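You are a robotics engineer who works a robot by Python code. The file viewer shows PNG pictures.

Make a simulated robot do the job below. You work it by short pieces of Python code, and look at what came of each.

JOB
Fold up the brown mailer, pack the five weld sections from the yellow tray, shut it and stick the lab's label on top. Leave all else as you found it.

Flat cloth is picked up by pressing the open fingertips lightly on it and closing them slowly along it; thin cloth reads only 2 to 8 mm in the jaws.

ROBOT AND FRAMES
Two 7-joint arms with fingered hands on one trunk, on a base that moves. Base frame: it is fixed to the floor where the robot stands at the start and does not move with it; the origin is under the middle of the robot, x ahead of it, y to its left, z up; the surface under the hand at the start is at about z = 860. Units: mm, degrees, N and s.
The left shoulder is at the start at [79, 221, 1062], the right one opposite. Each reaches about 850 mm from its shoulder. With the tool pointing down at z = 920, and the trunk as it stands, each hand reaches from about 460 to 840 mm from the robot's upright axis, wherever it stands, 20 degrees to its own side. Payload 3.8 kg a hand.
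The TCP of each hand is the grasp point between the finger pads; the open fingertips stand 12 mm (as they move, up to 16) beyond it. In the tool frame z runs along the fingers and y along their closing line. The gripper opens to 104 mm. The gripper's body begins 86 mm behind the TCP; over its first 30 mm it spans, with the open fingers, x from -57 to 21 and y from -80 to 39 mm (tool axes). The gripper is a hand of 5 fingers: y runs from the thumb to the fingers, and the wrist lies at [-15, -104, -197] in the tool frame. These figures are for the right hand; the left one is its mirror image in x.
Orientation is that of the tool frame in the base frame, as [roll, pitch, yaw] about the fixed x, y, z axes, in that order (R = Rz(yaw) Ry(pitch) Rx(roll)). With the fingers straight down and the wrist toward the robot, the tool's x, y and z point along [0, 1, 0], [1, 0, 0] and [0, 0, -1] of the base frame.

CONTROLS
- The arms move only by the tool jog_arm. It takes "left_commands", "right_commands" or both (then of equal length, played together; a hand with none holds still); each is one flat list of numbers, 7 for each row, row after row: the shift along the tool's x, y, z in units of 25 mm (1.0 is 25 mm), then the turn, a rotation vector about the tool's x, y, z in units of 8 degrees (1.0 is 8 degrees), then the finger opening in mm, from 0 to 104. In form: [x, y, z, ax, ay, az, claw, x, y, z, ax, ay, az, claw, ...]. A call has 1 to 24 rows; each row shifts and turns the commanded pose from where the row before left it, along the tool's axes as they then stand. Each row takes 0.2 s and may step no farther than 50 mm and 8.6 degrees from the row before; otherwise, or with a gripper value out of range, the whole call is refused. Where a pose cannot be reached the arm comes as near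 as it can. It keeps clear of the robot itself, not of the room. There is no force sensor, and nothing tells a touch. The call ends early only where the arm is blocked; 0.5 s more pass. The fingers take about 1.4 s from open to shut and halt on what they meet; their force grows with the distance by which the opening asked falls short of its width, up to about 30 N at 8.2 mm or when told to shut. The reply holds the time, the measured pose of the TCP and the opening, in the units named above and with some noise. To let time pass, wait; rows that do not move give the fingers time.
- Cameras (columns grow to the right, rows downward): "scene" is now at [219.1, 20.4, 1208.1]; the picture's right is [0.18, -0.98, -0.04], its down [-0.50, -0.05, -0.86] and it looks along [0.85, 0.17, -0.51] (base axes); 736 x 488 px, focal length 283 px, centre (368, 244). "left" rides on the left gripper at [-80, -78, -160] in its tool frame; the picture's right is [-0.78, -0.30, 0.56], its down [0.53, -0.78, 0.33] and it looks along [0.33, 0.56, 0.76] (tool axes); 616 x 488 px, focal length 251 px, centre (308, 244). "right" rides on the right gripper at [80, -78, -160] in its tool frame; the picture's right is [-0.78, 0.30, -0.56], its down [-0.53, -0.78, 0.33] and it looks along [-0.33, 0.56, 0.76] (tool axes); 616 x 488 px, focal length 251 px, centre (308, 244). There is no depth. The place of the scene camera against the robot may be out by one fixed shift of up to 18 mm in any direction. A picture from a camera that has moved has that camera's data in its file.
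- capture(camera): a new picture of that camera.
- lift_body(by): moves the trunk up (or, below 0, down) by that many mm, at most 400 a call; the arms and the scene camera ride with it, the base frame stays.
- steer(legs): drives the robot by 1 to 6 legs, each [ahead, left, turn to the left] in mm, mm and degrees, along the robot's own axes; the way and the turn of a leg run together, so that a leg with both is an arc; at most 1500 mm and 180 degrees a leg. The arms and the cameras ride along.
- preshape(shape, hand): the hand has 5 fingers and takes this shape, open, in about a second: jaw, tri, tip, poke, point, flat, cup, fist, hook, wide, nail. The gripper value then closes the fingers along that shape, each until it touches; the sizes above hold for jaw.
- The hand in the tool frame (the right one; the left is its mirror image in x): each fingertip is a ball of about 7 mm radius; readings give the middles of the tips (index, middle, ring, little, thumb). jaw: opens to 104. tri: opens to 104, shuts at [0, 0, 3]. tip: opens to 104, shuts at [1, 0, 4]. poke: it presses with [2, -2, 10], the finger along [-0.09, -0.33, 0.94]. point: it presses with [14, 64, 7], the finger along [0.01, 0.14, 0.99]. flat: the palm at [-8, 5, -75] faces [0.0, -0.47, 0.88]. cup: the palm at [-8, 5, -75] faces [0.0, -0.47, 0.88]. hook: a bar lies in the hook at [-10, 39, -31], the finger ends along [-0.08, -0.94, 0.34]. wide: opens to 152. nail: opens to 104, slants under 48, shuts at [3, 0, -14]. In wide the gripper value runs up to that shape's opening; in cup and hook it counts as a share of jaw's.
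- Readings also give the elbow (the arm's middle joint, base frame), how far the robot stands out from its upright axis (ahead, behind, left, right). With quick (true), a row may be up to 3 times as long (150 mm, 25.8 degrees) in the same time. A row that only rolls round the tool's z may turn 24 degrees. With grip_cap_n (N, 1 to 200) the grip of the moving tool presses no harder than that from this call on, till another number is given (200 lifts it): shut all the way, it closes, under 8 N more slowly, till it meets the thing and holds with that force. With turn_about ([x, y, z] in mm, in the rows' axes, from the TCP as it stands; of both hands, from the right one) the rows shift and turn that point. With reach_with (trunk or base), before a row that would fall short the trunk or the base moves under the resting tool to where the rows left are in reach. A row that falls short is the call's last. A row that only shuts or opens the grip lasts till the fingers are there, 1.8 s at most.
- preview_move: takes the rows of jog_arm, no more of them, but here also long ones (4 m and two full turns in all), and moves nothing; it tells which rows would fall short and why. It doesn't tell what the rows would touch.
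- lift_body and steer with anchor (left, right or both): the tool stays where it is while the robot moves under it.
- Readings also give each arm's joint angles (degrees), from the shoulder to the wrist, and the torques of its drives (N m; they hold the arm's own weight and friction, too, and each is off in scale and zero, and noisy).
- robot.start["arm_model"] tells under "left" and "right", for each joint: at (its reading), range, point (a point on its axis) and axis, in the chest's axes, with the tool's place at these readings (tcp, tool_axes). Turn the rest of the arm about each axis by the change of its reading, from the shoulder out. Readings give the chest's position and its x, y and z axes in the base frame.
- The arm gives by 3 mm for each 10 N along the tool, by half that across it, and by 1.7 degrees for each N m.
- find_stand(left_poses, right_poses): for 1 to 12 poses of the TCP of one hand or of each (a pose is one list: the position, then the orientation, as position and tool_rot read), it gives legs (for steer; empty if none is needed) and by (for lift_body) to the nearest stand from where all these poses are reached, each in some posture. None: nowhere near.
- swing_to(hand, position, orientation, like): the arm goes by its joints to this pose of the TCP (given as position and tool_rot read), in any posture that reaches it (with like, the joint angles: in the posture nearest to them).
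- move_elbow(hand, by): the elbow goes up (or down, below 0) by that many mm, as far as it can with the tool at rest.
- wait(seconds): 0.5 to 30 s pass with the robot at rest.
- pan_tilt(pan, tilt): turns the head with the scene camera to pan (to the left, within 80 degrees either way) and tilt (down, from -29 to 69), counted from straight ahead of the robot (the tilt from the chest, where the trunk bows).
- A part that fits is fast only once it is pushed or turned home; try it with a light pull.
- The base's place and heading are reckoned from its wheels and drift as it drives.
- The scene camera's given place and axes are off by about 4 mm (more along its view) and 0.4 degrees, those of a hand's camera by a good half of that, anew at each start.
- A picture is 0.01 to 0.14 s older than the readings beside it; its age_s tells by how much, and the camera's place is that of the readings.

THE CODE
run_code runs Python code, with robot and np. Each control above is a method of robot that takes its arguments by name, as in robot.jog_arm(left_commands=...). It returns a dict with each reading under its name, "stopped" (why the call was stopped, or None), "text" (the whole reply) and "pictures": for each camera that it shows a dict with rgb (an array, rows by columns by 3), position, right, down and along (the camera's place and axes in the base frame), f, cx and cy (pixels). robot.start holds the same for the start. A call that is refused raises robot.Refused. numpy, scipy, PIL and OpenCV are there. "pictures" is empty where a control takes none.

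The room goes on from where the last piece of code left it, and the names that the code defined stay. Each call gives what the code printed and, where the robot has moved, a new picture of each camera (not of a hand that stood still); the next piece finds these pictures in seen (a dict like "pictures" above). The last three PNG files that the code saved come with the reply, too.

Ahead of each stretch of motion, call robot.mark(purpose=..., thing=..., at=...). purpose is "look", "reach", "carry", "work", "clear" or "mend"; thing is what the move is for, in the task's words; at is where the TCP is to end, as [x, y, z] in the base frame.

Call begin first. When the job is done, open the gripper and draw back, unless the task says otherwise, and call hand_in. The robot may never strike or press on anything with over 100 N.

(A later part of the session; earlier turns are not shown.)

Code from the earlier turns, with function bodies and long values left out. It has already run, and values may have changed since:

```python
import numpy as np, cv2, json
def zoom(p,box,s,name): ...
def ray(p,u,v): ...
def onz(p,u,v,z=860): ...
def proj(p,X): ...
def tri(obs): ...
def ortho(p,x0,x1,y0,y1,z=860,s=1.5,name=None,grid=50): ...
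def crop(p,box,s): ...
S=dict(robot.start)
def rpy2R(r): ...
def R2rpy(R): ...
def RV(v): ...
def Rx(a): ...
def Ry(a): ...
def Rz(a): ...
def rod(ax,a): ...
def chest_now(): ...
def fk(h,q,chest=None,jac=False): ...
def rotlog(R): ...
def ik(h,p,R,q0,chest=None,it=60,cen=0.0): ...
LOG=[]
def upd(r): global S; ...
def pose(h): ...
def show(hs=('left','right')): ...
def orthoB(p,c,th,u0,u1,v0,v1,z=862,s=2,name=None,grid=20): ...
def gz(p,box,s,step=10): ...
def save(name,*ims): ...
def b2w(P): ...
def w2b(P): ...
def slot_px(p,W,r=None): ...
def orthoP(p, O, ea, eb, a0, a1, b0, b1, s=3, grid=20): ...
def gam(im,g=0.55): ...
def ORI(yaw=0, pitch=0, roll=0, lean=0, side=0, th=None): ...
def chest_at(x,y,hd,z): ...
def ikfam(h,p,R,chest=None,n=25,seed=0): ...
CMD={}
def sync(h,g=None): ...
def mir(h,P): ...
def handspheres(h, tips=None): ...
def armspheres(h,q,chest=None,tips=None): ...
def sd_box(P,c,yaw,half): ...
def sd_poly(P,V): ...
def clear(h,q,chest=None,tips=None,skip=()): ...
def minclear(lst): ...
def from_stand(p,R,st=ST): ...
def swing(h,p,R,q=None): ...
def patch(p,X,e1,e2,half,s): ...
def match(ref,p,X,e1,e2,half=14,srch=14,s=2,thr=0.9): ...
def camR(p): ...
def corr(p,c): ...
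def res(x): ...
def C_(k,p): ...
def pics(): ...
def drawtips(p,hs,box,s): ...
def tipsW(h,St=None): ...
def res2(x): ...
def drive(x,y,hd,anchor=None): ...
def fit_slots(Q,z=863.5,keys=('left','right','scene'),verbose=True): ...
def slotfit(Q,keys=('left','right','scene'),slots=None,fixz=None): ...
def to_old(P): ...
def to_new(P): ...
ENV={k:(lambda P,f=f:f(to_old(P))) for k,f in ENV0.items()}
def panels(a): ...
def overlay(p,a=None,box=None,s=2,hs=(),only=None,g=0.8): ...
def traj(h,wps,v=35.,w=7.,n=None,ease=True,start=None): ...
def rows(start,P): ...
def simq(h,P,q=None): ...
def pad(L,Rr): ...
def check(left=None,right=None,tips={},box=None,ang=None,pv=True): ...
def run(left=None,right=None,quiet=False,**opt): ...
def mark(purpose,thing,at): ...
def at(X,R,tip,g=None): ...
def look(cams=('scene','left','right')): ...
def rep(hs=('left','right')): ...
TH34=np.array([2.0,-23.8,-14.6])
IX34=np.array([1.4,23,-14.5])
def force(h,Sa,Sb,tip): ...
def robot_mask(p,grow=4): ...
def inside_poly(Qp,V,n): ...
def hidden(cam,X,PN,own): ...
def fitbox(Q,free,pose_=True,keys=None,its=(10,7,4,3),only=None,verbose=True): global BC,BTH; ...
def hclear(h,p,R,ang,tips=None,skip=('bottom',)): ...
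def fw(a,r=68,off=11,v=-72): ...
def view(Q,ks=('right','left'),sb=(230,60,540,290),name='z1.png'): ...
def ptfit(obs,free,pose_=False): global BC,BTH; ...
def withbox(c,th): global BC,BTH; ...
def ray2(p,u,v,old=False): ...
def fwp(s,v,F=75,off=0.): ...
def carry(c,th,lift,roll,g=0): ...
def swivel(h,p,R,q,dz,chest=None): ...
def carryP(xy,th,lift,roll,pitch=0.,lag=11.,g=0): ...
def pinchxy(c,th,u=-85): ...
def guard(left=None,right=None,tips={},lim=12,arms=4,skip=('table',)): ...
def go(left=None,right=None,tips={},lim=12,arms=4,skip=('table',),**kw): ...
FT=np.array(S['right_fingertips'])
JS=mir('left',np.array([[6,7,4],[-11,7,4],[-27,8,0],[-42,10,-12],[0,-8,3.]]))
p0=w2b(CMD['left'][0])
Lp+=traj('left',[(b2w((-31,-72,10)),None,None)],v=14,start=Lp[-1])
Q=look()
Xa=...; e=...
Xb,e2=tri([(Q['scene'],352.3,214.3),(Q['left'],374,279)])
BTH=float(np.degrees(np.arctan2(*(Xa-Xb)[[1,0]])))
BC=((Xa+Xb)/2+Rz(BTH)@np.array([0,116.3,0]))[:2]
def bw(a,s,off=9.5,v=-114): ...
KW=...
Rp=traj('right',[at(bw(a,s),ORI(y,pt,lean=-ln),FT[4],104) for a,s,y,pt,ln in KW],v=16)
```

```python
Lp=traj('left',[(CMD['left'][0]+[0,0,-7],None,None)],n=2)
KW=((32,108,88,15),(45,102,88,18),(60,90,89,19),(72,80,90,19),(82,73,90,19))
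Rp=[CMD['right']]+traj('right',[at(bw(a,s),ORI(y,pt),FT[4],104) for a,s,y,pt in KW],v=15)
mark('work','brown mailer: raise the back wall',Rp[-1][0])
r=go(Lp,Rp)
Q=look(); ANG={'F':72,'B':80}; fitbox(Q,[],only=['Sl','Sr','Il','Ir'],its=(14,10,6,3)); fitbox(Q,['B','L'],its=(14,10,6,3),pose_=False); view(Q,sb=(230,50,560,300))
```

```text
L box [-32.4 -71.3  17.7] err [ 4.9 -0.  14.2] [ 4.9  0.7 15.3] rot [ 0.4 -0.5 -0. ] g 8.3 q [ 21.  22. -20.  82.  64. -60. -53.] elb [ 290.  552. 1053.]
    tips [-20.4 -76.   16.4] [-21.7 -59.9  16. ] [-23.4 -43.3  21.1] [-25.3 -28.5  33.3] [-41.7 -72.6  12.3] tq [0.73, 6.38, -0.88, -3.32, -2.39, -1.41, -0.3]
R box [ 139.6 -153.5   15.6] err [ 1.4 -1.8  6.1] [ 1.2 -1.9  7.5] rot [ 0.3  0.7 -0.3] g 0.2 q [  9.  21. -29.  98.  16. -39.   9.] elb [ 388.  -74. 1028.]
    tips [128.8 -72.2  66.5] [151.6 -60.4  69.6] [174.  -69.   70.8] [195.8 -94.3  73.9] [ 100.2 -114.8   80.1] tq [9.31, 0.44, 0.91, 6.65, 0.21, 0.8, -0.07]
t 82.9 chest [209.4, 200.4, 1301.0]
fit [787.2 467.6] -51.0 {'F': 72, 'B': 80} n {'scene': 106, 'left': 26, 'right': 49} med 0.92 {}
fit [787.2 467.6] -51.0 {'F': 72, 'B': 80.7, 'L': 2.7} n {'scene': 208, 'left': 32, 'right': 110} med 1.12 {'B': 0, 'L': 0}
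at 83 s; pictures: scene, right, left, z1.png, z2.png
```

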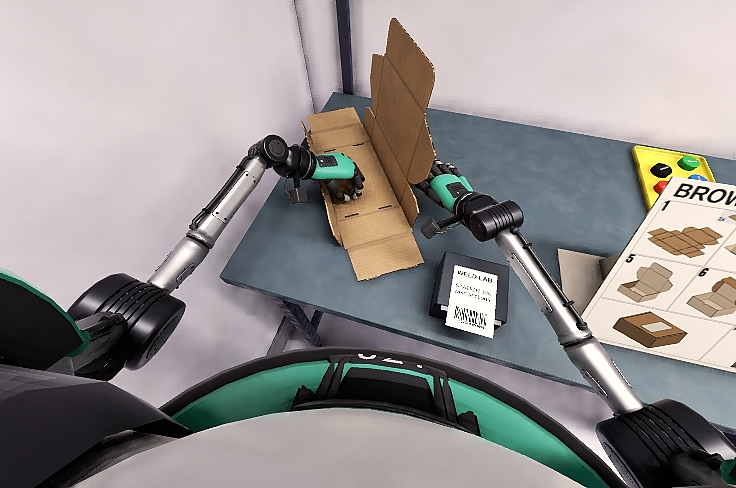

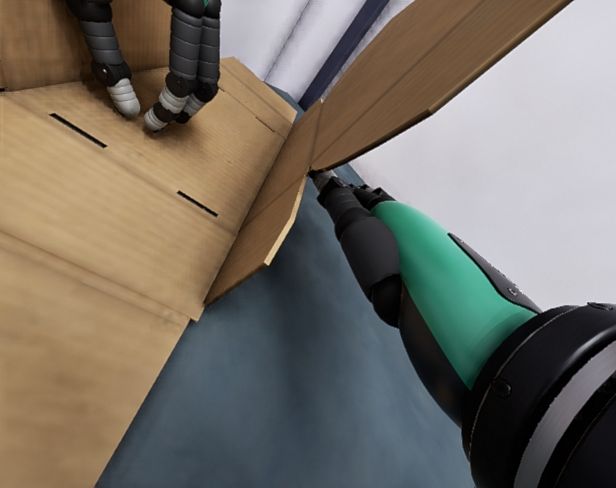

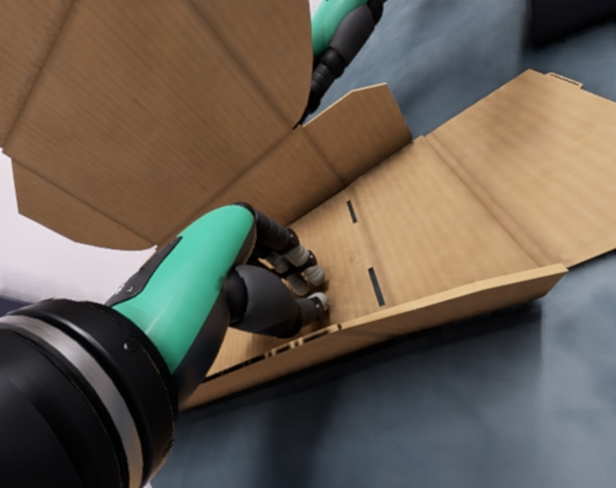

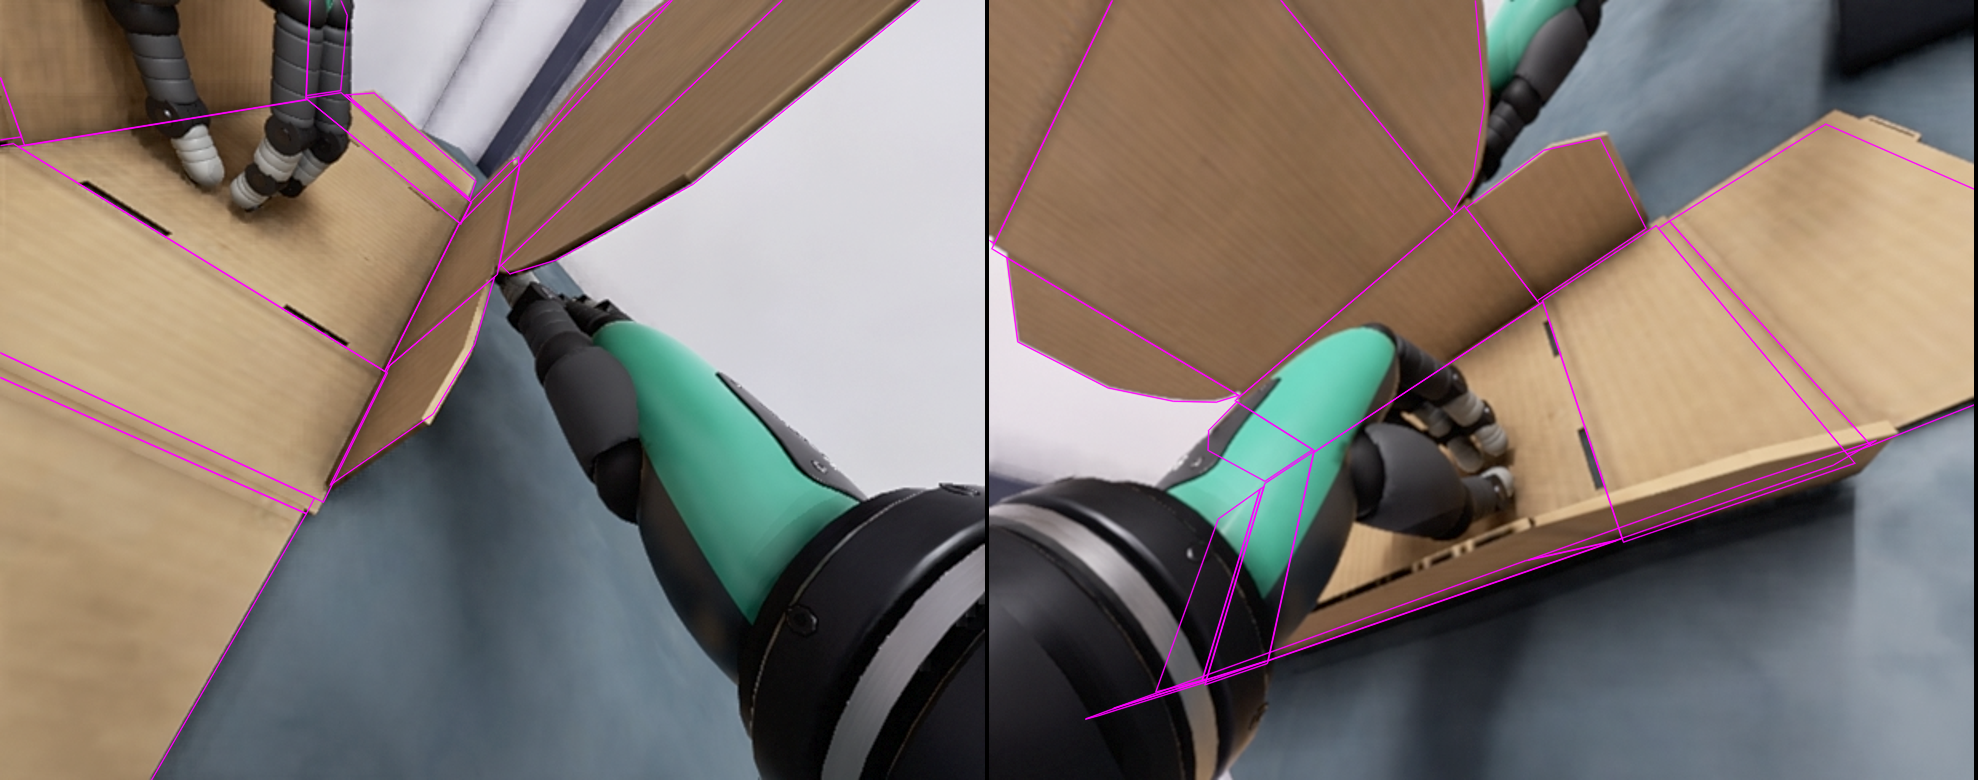

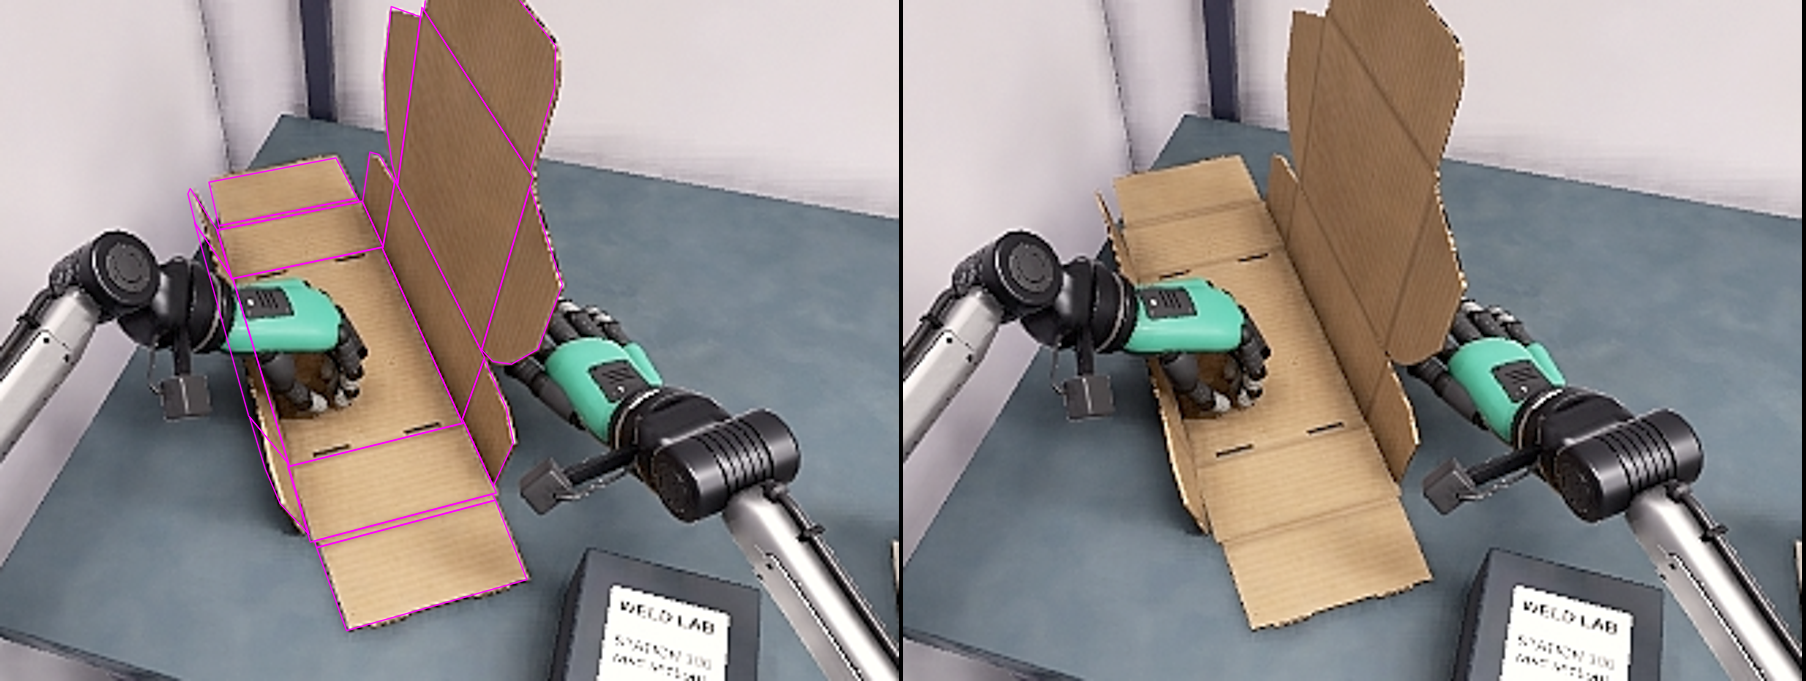

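```python
xx=slotfit(Q,fixz=864.4); BC=(BC+xx[:2])/2;BTH=(BTH+xx[2])/2; ANG={'F':76,'B':81}
print([hclear('left',*pose('left'),{'F':76,'B':b}) for b in(125,131)])
Lp=traj('left',[(CMD['left'][0]+[0,0,4],None,None)],n=3)
KW=((90,77,91,19),(105,74,92,18),(118,72,93,17),(128,72,94,16))
Rp=traj('right',[at(bw(a,s,v=-109),ORI(y,pt),FT[4],104) for a,s,y,pt in KW],v=12)
check(Lp,Rp,pv=False)
mark('work','brown mailer: overbend the back wall',Rp[-1][0])
Sa=LOG[-1]
r=go(Lp,Rp)
Q=look(); ANG={'F':76,'B':126}; fitbox(Q,['B','L'],its=(14,10,6,3)); view(Q,sb=(230,50,560,300))
```

```text
slots [('s', -42, 116.5), ('r', 42, -116.5), ('s', 42, -116.5), ('r', -42, -116.5), ('s', -42, -116.5)] [782.8 464.2 -50.6 863.5] [-0.   0.7 -0.8 -0.7 -1.   1.   0.8  0.7  0.1  1. ]
[{'F': (13, 'thumb'), 'L': (17, 'palm')}, {'F': (13, 'thumb'), 'L': (2, 'palm'), 'Dr': (21, 'palm')}]
left 7 rows; ikerr 0.0 margin [ 87.  45. 126.  64.  99.  56. 117.] q end [ 21.  22. -20.  80.  65. -59. -55.] elbow [ 286.  551. 1052.]
    {'table': (-7, 'thumb', 0), 'printer': (232, 'f0', 0), 'label': (264, 'f0', 0), 'card': (450, 'f0', 0), 'wall': (105, 'upper', 1)}
right 7 rows; ikerr 0.0 margin [ 77.  39. 113.  48. 148.  73. 164.] q end [ 12.  16. -34.  95.  14. -42.   7.] elbow [ 394.  -48. 1025.]
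    {'table': (42, 'f0', 6), 'printer': (35, 'cuff', 6), 'label': (49, 'fore', 5), 'card': (112, 'fore', 0), 'wall': (371, 'f0', 6)}
    arms apart (45, 'f0', 'thumb', 6)
L box [-34.5 -73.8  17.2] err [ 2.9 -0.1 10. ] [ 1.1  0.9 10.3] rot [ 0.2 -0.4 -0. ] g 11.0 q [ 21.  22. -20.  82.  64. -60. -53.] elb [ 287.  551. 1052.]
    tips [-22.5 -78.6  15.8] [-23.7 -62.5  15.4] [-25.2 -45.8  20.5] [-27.  -31.   32.6] [-47.4 -74.7  11. ] tq [3.47, 4.05, -0.3, -1.02, -1.24, -0.6, -0.21]
R box [  83.8 -149.     8. ] err [-0.3 -1.9  5.5] [-1.3 -2.   5.6] rot [-0.1  0.6  0.2] g 0.2 q [ 12.  17. -34.  96.  15. -43.   7.] elb [ 394.  -47. 1026.]
    tips [ 66.8 -65.7  53.7] [ 88.1 -52.3  56.4] [111.2 -58.9  58.2] [134.8 -82.3  62.8] [  40.7 -110.3   70.6] tq [8.86, 0.18, 1.21, 6.35, 0.17, 0.44, -0.07]
t 84.8 chest [208.0, 201.6, 1299.4]
fit [781.4 470. ] -50.91 {'F': 76, 'B': 125.1, 'L': -1.7} n {'scene': 212, 'left': 37, 'right': 99} med 0.78 {'B': 0, 'L': 0}
at 85 s; pictures: scene, right, z1.png, z2.png
```

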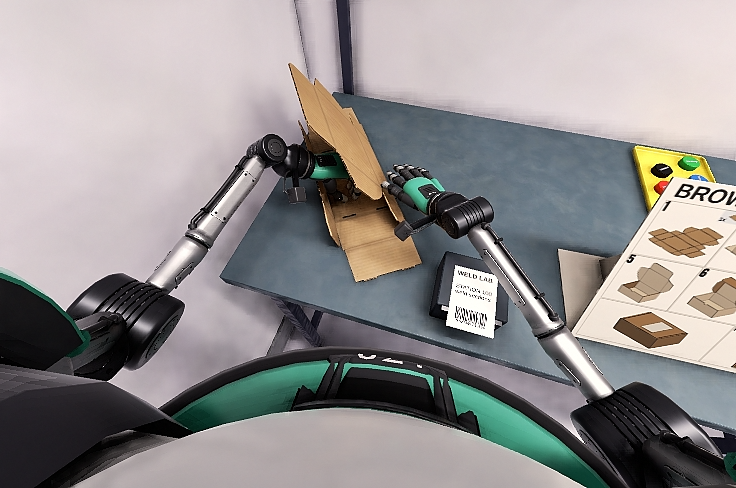

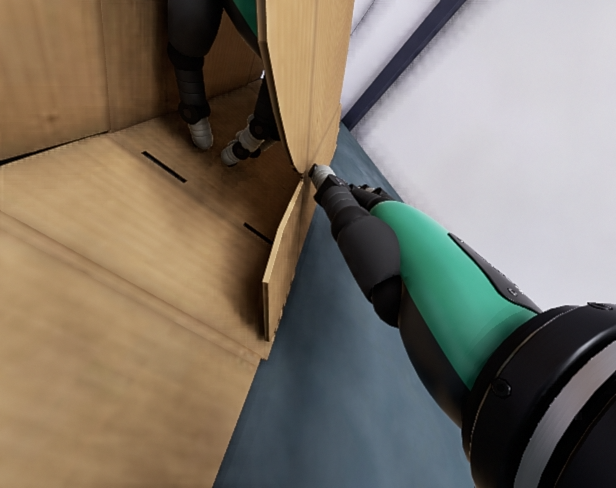

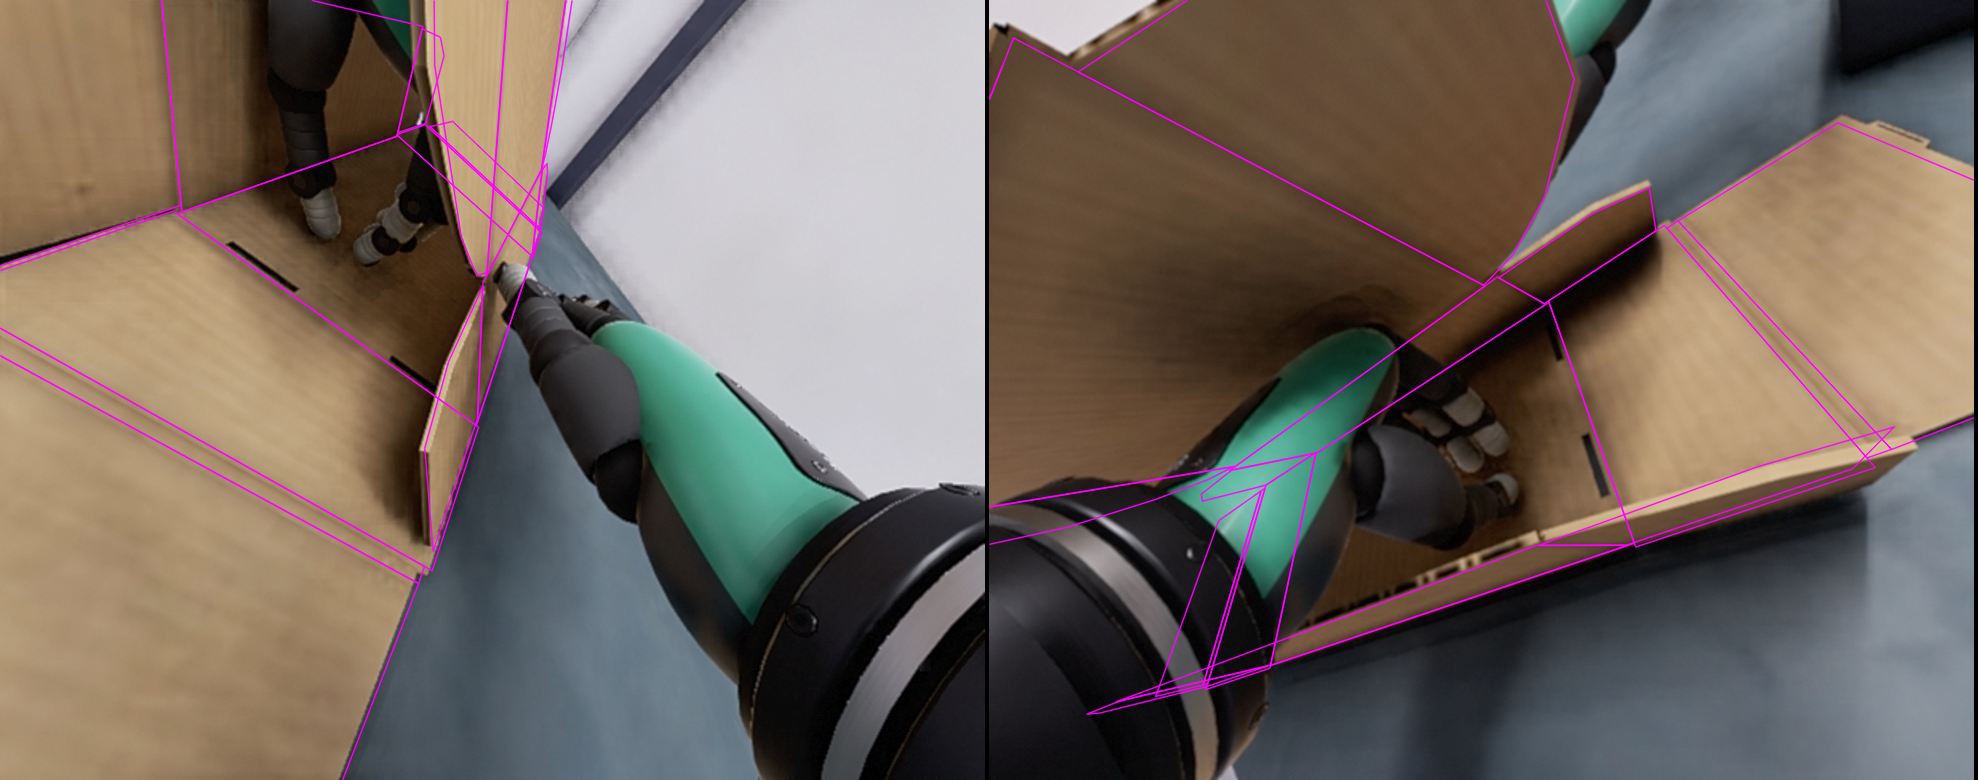

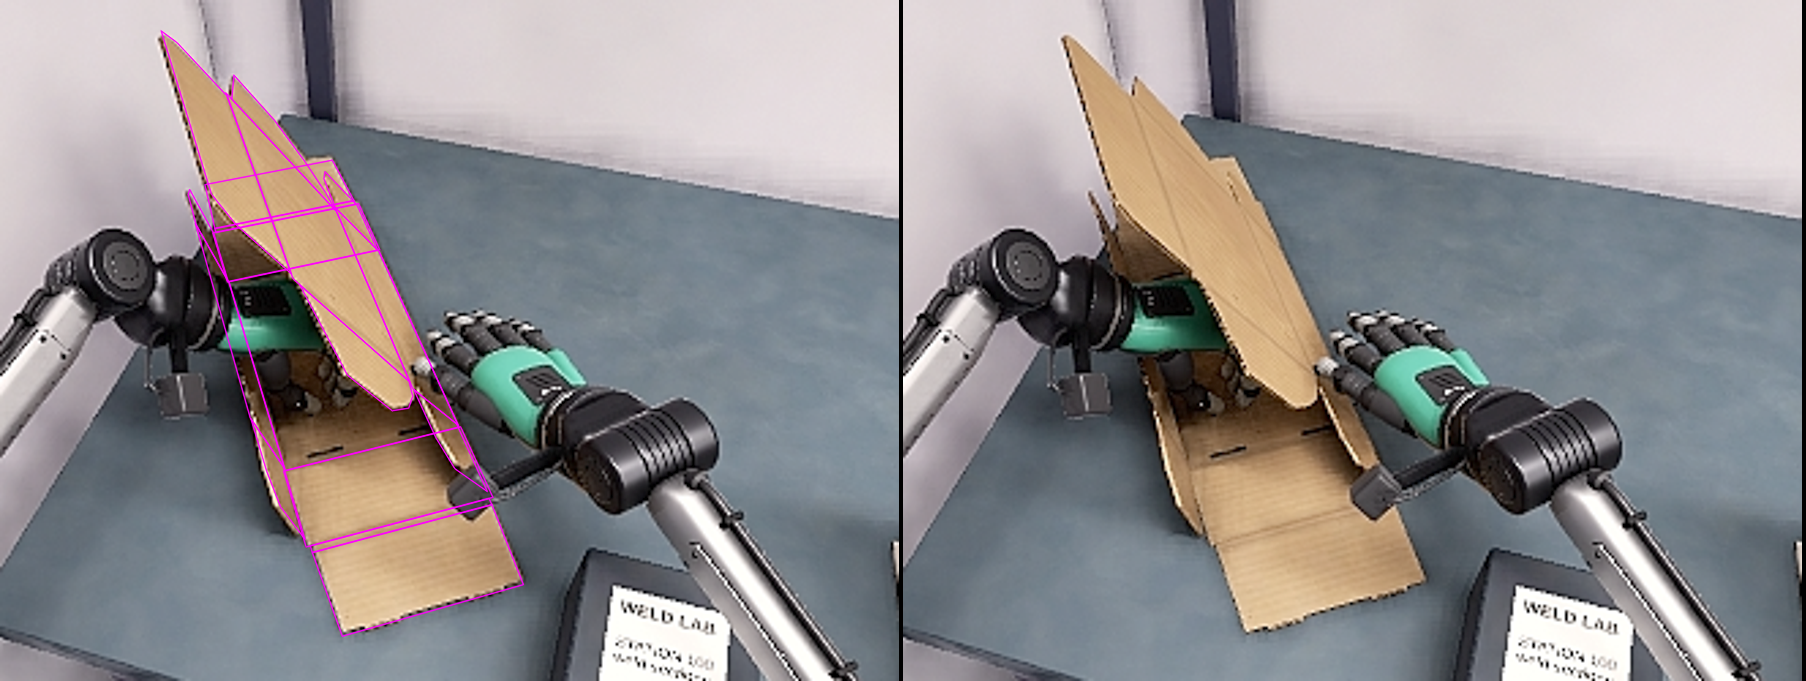

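```python
Rp=traj('right',[at(bw(136,72,v=-109),ORI(94,15),FT[4],104)],n=3)
r=go(right=Rp,quiet=True); print(force('right',LOG[-1],LOG[-2],FT[4]))
Q=look(); ANG={'F':76,'B':132}; fitbox(Q,['B','L'],its=(10,6,3))
upd(robot.wait(seconds=15))
KW=((120,73,93,17),(100,75,92,19),(80,77,91,19),(62,78,90,19))
Rp=traj('right',[at(bw(a,s,v=-109),ORI(y,pt),FT[4],104) for a,s,y,pt in KW],v=14)
mark('clear','brown mailer: back wall',Rp[-1][0])
r=go(right=Rp)
Q=look(); ANG={'F':76,'B':72}; fitbox(Q,['B','L'],its=(24,14,10,6,3)); view(Q,sb=(230,10,560,300))
```

```text
(array([ 3.4, -3.6,  1. ]), array([-0.9,  0.4, -0.2,  0.1, -0.1,  0. ,  0. ]))
fit [780.8 470. ] -50.89 {'F': 76, 'B': 132.7, 'L': -6.9} n {'scene': 203, 'left': 41, 'right': 108} med 0.69 {'B': 0, 'L': 0}
L box [-27.1 -73.5  16.4] err [ 4.5 -0.5  8.9] [2.5 0.7 9.8] rot [ 0.  -0.4 -0. ] g 9.6 q [ 21.  22. -20.  82.  65. -60. -54.] elb [ 288.  554. 1050.]
    tips [-15.1 -78.2  15. ] [-16.2 -62.2  14.6] [-17.8 -45.4  19.6] [-19.7 -30.7  31.7] [-37.2 -73.7  11.8] tq [4.33, 4.8, 0.76, -0.69, -1.46, -0.69, -0.2]
R box [ 161.3 -148.8    4.4] err [-1.5 -2.8  1.7] [-3.4 -1.6  2.5] rot [-0.1  0.1  0.3] g 0.2 q [ 12.  22. -30.  93.  20. -36.   6.] elb [ 402.  -78. 1030.]
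    tips [149.9 -67.7  54.7] [171.8 -55.3  57.9] [194.3 -63.6  59.4] [216.3 -88.7  62.8] [ 121.1 -110.5   66.9] tq [10.41, 1.92, 3.23, 6.6, -0.07, 0.94, 0.16]
t 103.7 chest [208.7, 201.6, 1299.7]
fit [779.3 471. ] -51.02 {'F': 76, 'B': 67.0, 'L': -2.1} n {'scene': 275, 'left': 102, 'right': 119} med 0.83 {'B': 0, 'L': 0}
at 104 s; pictures: scene, right, z1.png, z2.png
```

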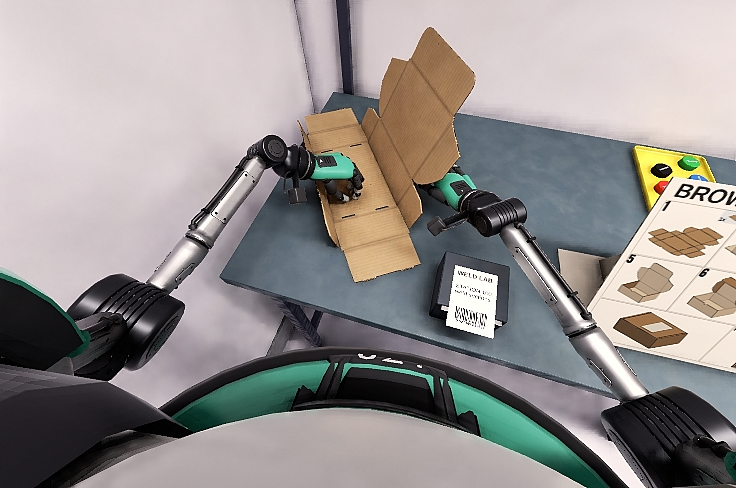

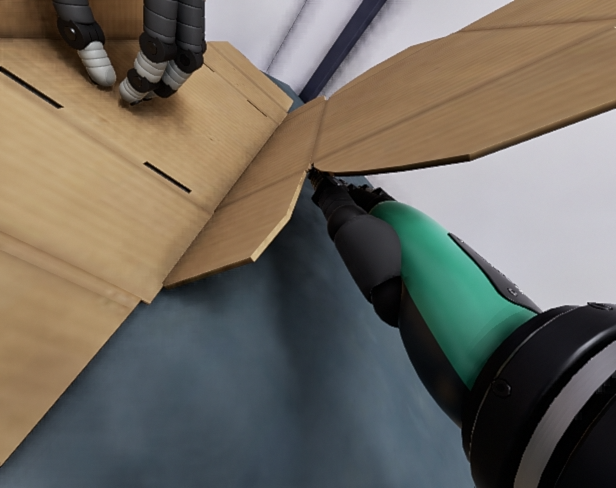

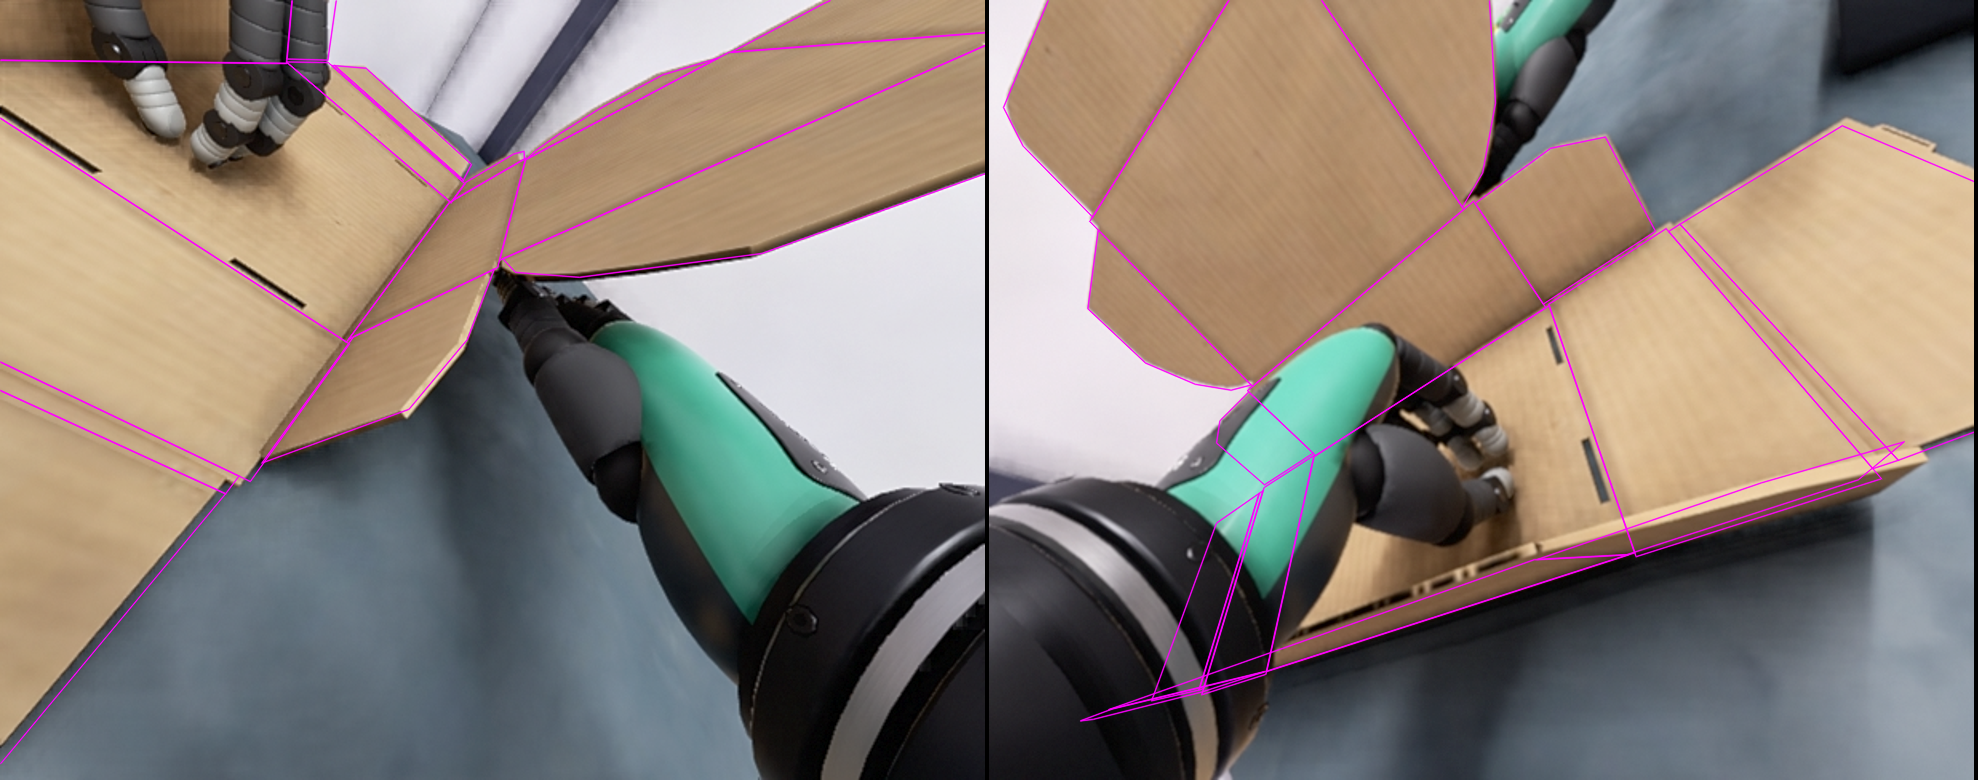

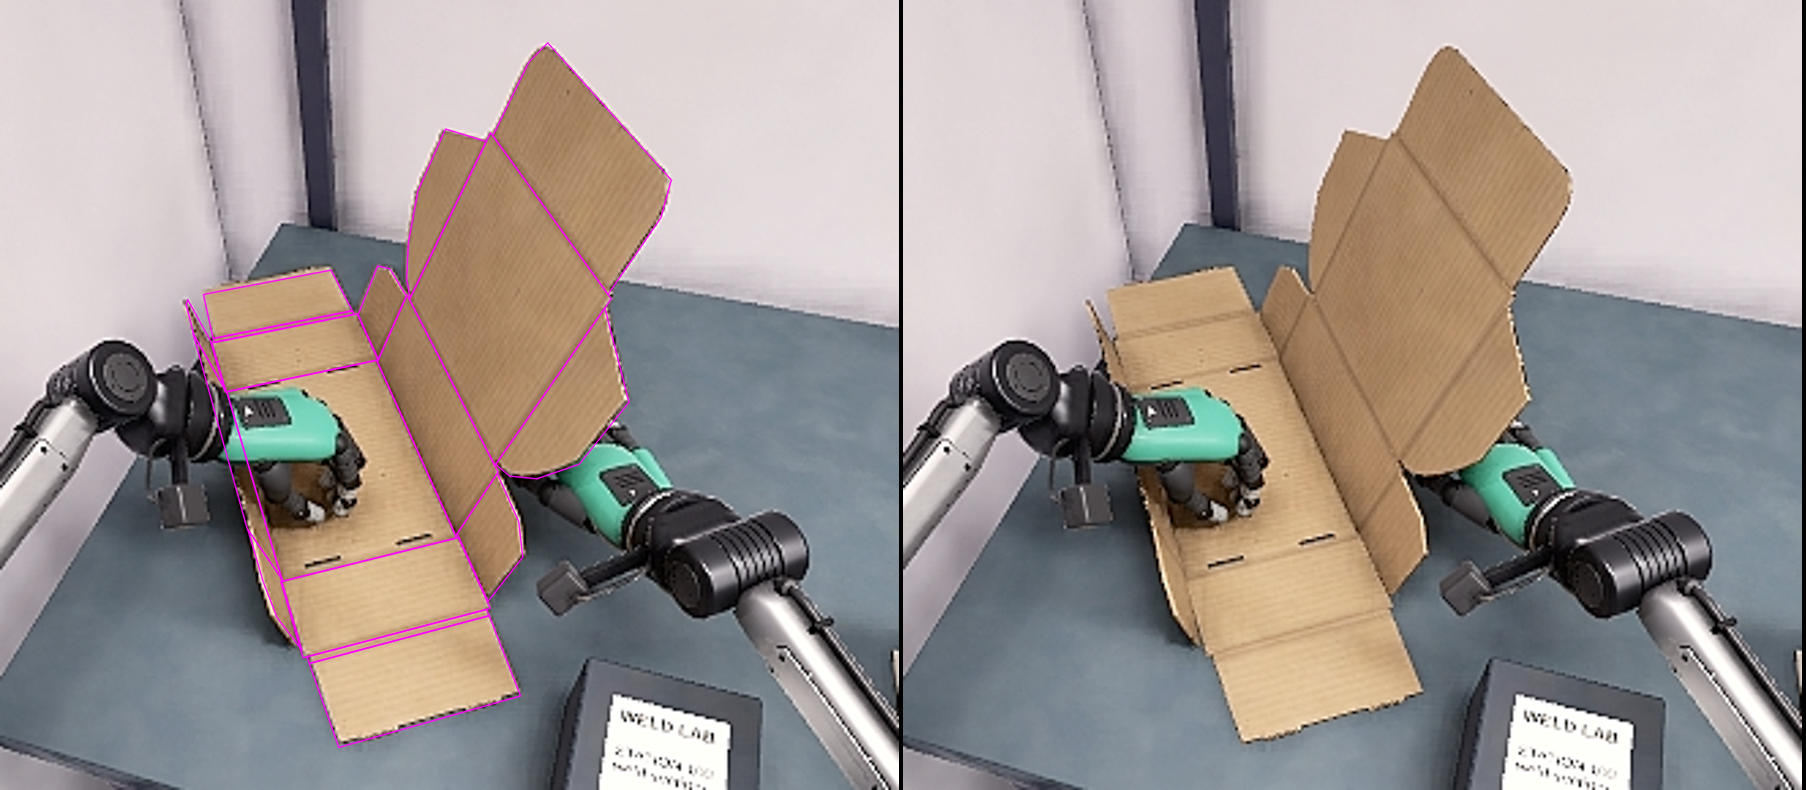

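```python
import inspect
rep()
```

```text
L box [-25.2 -73.   16.4] err [ 4.5 -0.5  8.9] [2.5 0.7 9.8] rot [ 0.  -0.4 -0. ] g 9.6 q [ 21.  22. -20.  82.  65. -60. -54.] elb [ 288.  554. 1050.]
    tips [-13.2 -77.7  15. ] [-14.4 -61.7  14.6] [-16.  -45.   19.6] [-17.9 -30.2  31.7] [-35.4 -73.3  11.8] tq [4.33, 4.8, 0.76, -0.69, -1.46, -0.69, -0.2]
R box [ 163.3 -148.     4.4] err [-1.5 -2.8  1.7] [-3.4 -1.7  2.5] rot [-0.1  0.1  0.3] g 0.2 q [ 12.  22. -30.  93.  20. -36.   6.] elb [ 402.  -78. 1030.]
    tips [151.7 -66.9  54.7] [173.6 -54.4  57.9] [196.2 -62.6  59.4] [218.2 -87.7  62.8] [ 123.1 -109.7   66.9] tq [10.41, 1.92, 3.23, 6.6, -0.07, 0.94, 0.16]
t 103.7 chest [208.7, 201.6, 1299.7]
at 104 s; pictures: none, as the robot has not moved
```

```python
Q=look()
save('s.png',Q['scene']['rgb'] if isinstance(Q['scene'],dict) else Q['scene'])
```

```text
at 104 s; pictures: s.png
```

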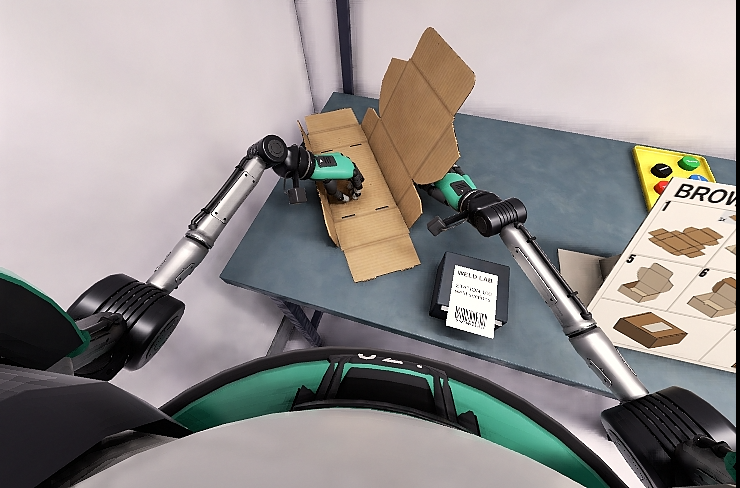

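```python
print(ENV.keys(), JS, FT, TH34, IX34)
save('l.png',Q['left']['rgb']); save('r.png',Q['right']['rgb'])
```

```text
dict_keys(['table', 'printer', 'label', 'card', 'wall']) [[ -6.   7.   4.]
 [ 11.   7.   4.]
 [ 27.   8.   0.]
 [ 42.  10. -12.]
 [ -0.  -8.   3.]] [[ 10.1  91.9 -19.6]
 [-10.1 105.9 -19.1]
 [-33.2  97.4 -24. ]
 [-55.2  75.6 -36. ]
 [ 39.2  56.3 -47.9]] [  2.  -23.8 -14.6] [  1.4  23.  -14.5]
at 104 s; pictures: l.png, r.png
```

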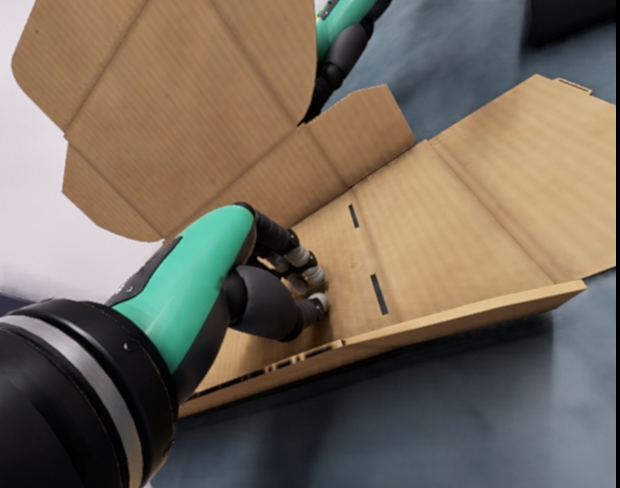

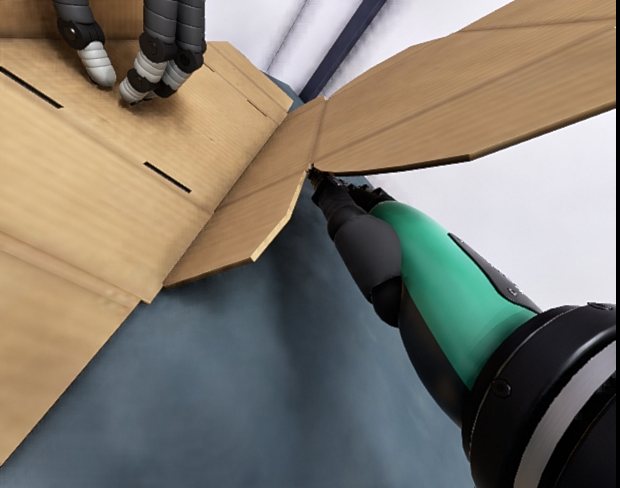

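```python
def earframe(w,side,A,th):
    # w 'B' or 'F'; side -1 right, +1 left; returns O, es, d, n(outer normal)
    sg=1 if w=='B' else -1; a=np.radians(A); t=np.radians(th)
    O=np.array([79.5*sg,120.*side,1.5]); es=np.array([sg*np.cos(a),0,np.sin(a)]); nin=np.array([-sg*np.sin(a),0,np.cos(a)]); out=np.array([0,side,0.])
    return O,es,out*np.cos(t)+nin*np.sin(t),out*np.sin(t)-nin*np.cos(t)
def earpose(h,w,side,A,th,R,tips,k,r,s,gap=0,g=None):
    O,es,d,n=earframe(w,side,A,th); X=O+s*es+r*d+(8.5+gap)*n
    p=b2w(X)-R@tips[k]
    C,rr,nm=handspheres(h,tips); P=w2b(C@R.T+p)-O
    e=P@d; ss=P@es; dist=P@n-rr-1.5; m=(e>-5)&(e<80)&(ss>0)&(ss<80)&(P@n>-25)
    j=np.where(m)[0][dist[m].argmin()]
    p=p+Rz(BTH)@n*(gap-dist[j])
    return (p,R,g),(nm[j],round(e[j]),round(ss[j]))
FTm=np.array(S['right_fingertips']); print(FTm)
W=[];TH=[0,25,50,75,95,112,128]
for th in TH:
    R=ORI(np.interp(th,[0,60,128],[92,88,66]),np.interp(th,[0,128],[8,8]))
    k=0 if th<55 else 1
    w,info=earpose('right','B',-1,70,th,R,FT,k,np.interp(th,[0,50,75,128],[60,64,50,56]),np.interp(th,[0,128],[30,26]))
    W.append(w); a=dict(ANG,B=70,eBr=th)
    print(th,info,w2b(w[0]+w[1]@FT[1]),hclear('right',w[0],w[1],a,FT,skip=()))
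p0,R0,_=CMD['right']
pre=[(p0+Rz(BTH)@np.array([8,-45,0]),ORI(90,17),None),(W[0][0]+Rz(BTH)@np.array([30,8,16]),ORI(92,11),None)]
P=traj('right',pre+W,v=28,w=6)
check(right=P,tips={'right':FT},box=True)
```

```text
[[ 11.1  93.1 -21.3]
 [-10.9 105.8 -20.3]
 [-33.4  98.3 -24.5]
 [-55.2  75.6 -36. ]
 [ 40.1  56.7 -46.6]]
0 ('f0', 79, 47) [ 122.8 -165.4   26.3] {'eBr': (2, 'f0')}
25 ('f0', 62, 29) [  92.2 -165.7   36.7] {'eBr': (2, 'f0')}
50 ('f0', 64, 28) [  68.8 -154.2   44.6] {'eBr': (2, 'f0')}
75 ('f1', 50, 28) [  45.6 -141.2   43.3] {'eBr': (2, 'f1')}
95 ('f1', 52, 27) [  39.1 -123.9   45. ] {'eBr': (2, 'f1')}
112 ('f1', 54, 26) [  38.4 -107.6   44.7] {'eBr': (2, 'f1')}
128 ('f1', 56, 26) [ 42.  -92.2  42.8] {'eBr': (1, 'f1')}
right 14 rows; ikerr 0.0 margin [ 61.  15. 108.  26. 130.  49. 132.] q end [  1.  -8. -38.  97. -34. -66.  40.] elbow [ 309.   58. 1012.]
    {'table': (21, 'f0', 6), 'printer': (-11, 'thumb', 6), 'label': (9, 'thumb', 6), 'card': (88, 'fore', 1), 'wall': (291, 'cam', 13)}
    arms apart (13, 'f0', 'f0', 13)
    box right {'B': (15, 'thumb', 0), 'L': (17, 'thumb', 0), 'eBr': (-6, 'f0', 6), 'Dr': (15, 'thumb', 0)}
    preview: every row is in reach | right fingertips at the last pose, as now bent (base frame): [[714.0, 397.0, 907.0], [732.0, 379.0, 908.0], [730.0, 356.0, 911.0], [713.0, 328.0, 919.0], [668.0, 415.0, 928.0]]
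at 104 s; pictures: scene
```

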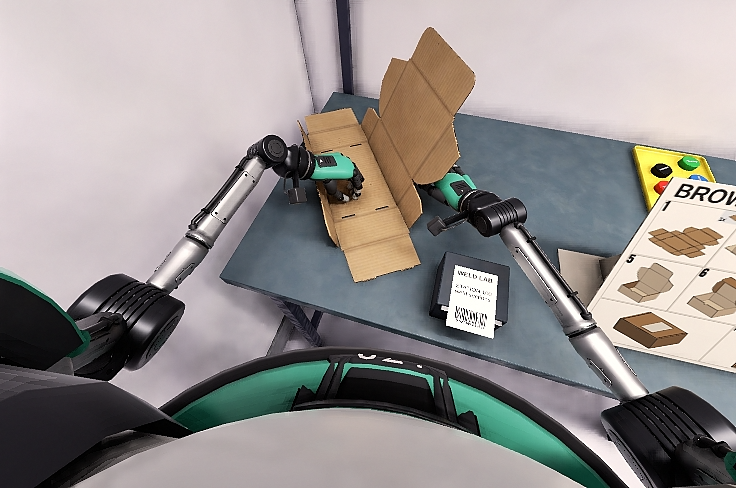

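```python
W=[]
for th in TH:
    R=ORI(np.interp(th,[0,60,128],[88,86,68]),np.interp(th,[0,75,128],[-12,-6,0]))
    k=0 if th<55 else 1
    w,info=earpose('right','B',-1,70,th,R,FT,k,np.interp(th,[0,50,75,128],[56,62,50,56]),np.interp(th,[0,128],[30,26]))
    W.append(w); a=dict(ANG,B=70,eBr=th)
    print(th,info,w2b(w[0]+w[1]@FT[1]),hclear('right',w[0],w[1],a,FT,skip=()))
pre=[at((160,-112,56),ORI(90,12),FT[0]),at((140,-165,46),ORI(88,-8),FT[0])]
P=traj('right',pre+W,v=28,w=6)
check(right=P,tips={'right':FT},box=True,pv=False)
for i,(p,R,g) in enumerate(P): print(i,w2b(p+R@FT[0]),hclear('right',p,R,dict(ANG),FT))
```

```text
0 ('f0', 74, 61) [ 130.1 -163.1   19.1] {'eBr': (2, 'f0')}
25 ('f0', 73, 50) [  96.4 -165.5   31.1] {'eBr': (1, 'f0')}
50 ('f0', 62, 28) [  70.8 -153.9   40.2] {'eBr': (2, 'f0')}
75 ('f1', 50, 28) [  45.6 -141.2   43.3] {'eBr': (2, 'f1')}
95 ('f1', 52, 27) [  39.1 -123.9   45. ] {'eBr': (2, 'f1')}
112 ('f1', 54, 26) [  38.4 -107.6   44.7] {'eBr': (2, 'f1')}
128 ('f1', 56, 26) [ 42.  -92.2  42.8] {'B': (25, 'f3'), 'eBr': (1, 'f1')}
right 14 rows; ikerr 0.0 margin [ 74.  26. 100.  28. 140.  32. 126.] q end [ 15.   3. -47.  99. -14. -80.  46.] elbow [ 386.   27. 1020.]
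    {'table': (15, 'f1', 6), 'printer': (25, 'thumb', 6), 'label': (50, 'thumb', 7), 'card': (93, 'fore', 0), 'wall': (295, 'cam', 13)}
    arms apart (13, 'f0', 'f0', 13)
    box right {'B': (13, 'thumb', 0), 'L': (14, 'thumb', 0), 'eBr': (-7, 'f2', 8), 'Dr': (12, 'thumb', 0)}
0 [158.2 -78.4  52.4] {'B': (13, 'thumb'), 'L': (14, 'thumb'), 'eBr': (13, 'thumb'), 'Dr': (12, 'thumb')}
1 [ 161.  -102.5   55. ] {'eBr': (16, 'thumb'), 'Dr': (13, 'thumb')}
2 [ 158.2 -120.6   55.4] {'eBr': (15, 'thumb'), 'Dr': (14, 'thumb')}
3 [ 154.2 -136.6   54.6] {'eBr': (13, 'thumb'), 'Dr': (18, 'thumb')}
4 [ 148.2 -152.    52. ] {'eBr': (15, 'thumb')}
5 [ 138.2 -166.8   44.9] {'eBr': (13, 'thumb')}
6 [ 114.6 -174.9   24.6] {'eBr': (3, 'f0')}
7 [  88.7 -179.3   28.9] {'eBr': (-5, 'f0'), 'Sr': (21, 'f0')}
8 [  64.3 -173.7   38.5] {'eBr': (-7, 'f2')}
9 [  41.6 -162.5   43.5] {'eBr': (-7, 'f3')}
10 [  22.8 -150.8   45.4] {'eBr': (12, 'f3')}
11 [  15.8 -130.7   46.4] {'eBr': (21, 'f3')}
12 [  15.5 -108.7   45. ] {'eBr': (24, 'f3')}
13 [ 18.  -97.6  43.3] {'eBr': (22, 'f3')}
at 104 s; pictures: none, as the robot has not moved
```

```python
def earB(th,A=70,gap=0):
    R=ORI(np.interp(th,[0,60,128],[90,86,68]),np.interp(th,[0,75,128],[-12,-6,0]),lean=np.interp(th,[0,55],[-12,0]))
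    k=0 if th<55 else 1
    return earpose('right','B',-1,A,th,R,FT,k,np.interp(th,[0,50,75,128],[56,62,50,56]),np.interp(th,[0,50,128],[36,30,26]),gap)
W=[earB(t)[0] for t in (0,25,50,75,95,110)]; print([earB(t)[1] for t in (0,25,50,75,95,110)])
pre=[at((160,-112,56),ORI(90,12),FT[0]),at((140,-163,46),ORI(90,-8,lean=-8),FT[0])]
P=traj('right',pre+W,v=24,w=6)
check(right=P,tips={'right':FT},pv=False)
mark('work','back right ear of the mailer',P[-1][0])
go(right=P,tips={'right':FT})
ANG['eBr']=110
Q=look(); view(Q)
```

```text
[('f0', 74, 69), ('f0', 65, 44), ('f0', 62, 30), ('f1', 50, 29), ('f1', 52, 28), ('f1', 54, 27)]
right 15 rows; ikerr 0.0 margin [ 74.  31.  98.  29. 126.  32. 129.] q end [ 16.   8. -49. 104.  -7. -82.  43.] elbow [ 395.    1. 1021.]
    {'table': (19, 'f1', 7), 'printer': (31, 'thumb', 8), 'label': (51, 'thumb', 8), 'card': (93, 'fore', 0), 'wall': (317, 'cam', 14)}
    arms apart (28, 'f0', 'f0', 14)
L box [-25.3 -73.   16.4] err [ 4.6 -0.5  9. ] [2.2 0.7 9.8] rot [ 0.1 -0.4 -0. ] g 9.6 q [ 21.  22. -20.  81.  65. -60. -54.] elb [ 288.  554. 1050.]
    tips [-13.3 -77.7  15. ] [-14.5 -61.7  14.6] [-16.1 -45.   19.7] [-18.  -30.2  31.8] [-35.5 -73.3  11.8] tq [4.23, 4.61, 0.36, -0.31, -1.32, -0.89, -0.21]
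R box [  -4.8 -211.    34. ] err [-1.6 -2.4  4.2] [-2.1 -3.   4.1] rot [-0.   0.4  0.2] g 0.2 q [ 18.  10. -52. 105.  -4. -83.  46.] elb [ 409.   -5. 1026.]
    tips [  12.4 -115.    54.9] [  36.4 -111.9   50. ] [  56.4 -126.    54.4] [  70.8 -153.7   66.7] [ -24.9 -143.6   78.6] tq [10.04, -2.45, 2.3, 6.13, -0.68, 0.55, 0.06]
t 107.3 chest [208.6, 201.2, 1300.1]
at 107 s; pictures: scene, right, z1.png, z2.png
```

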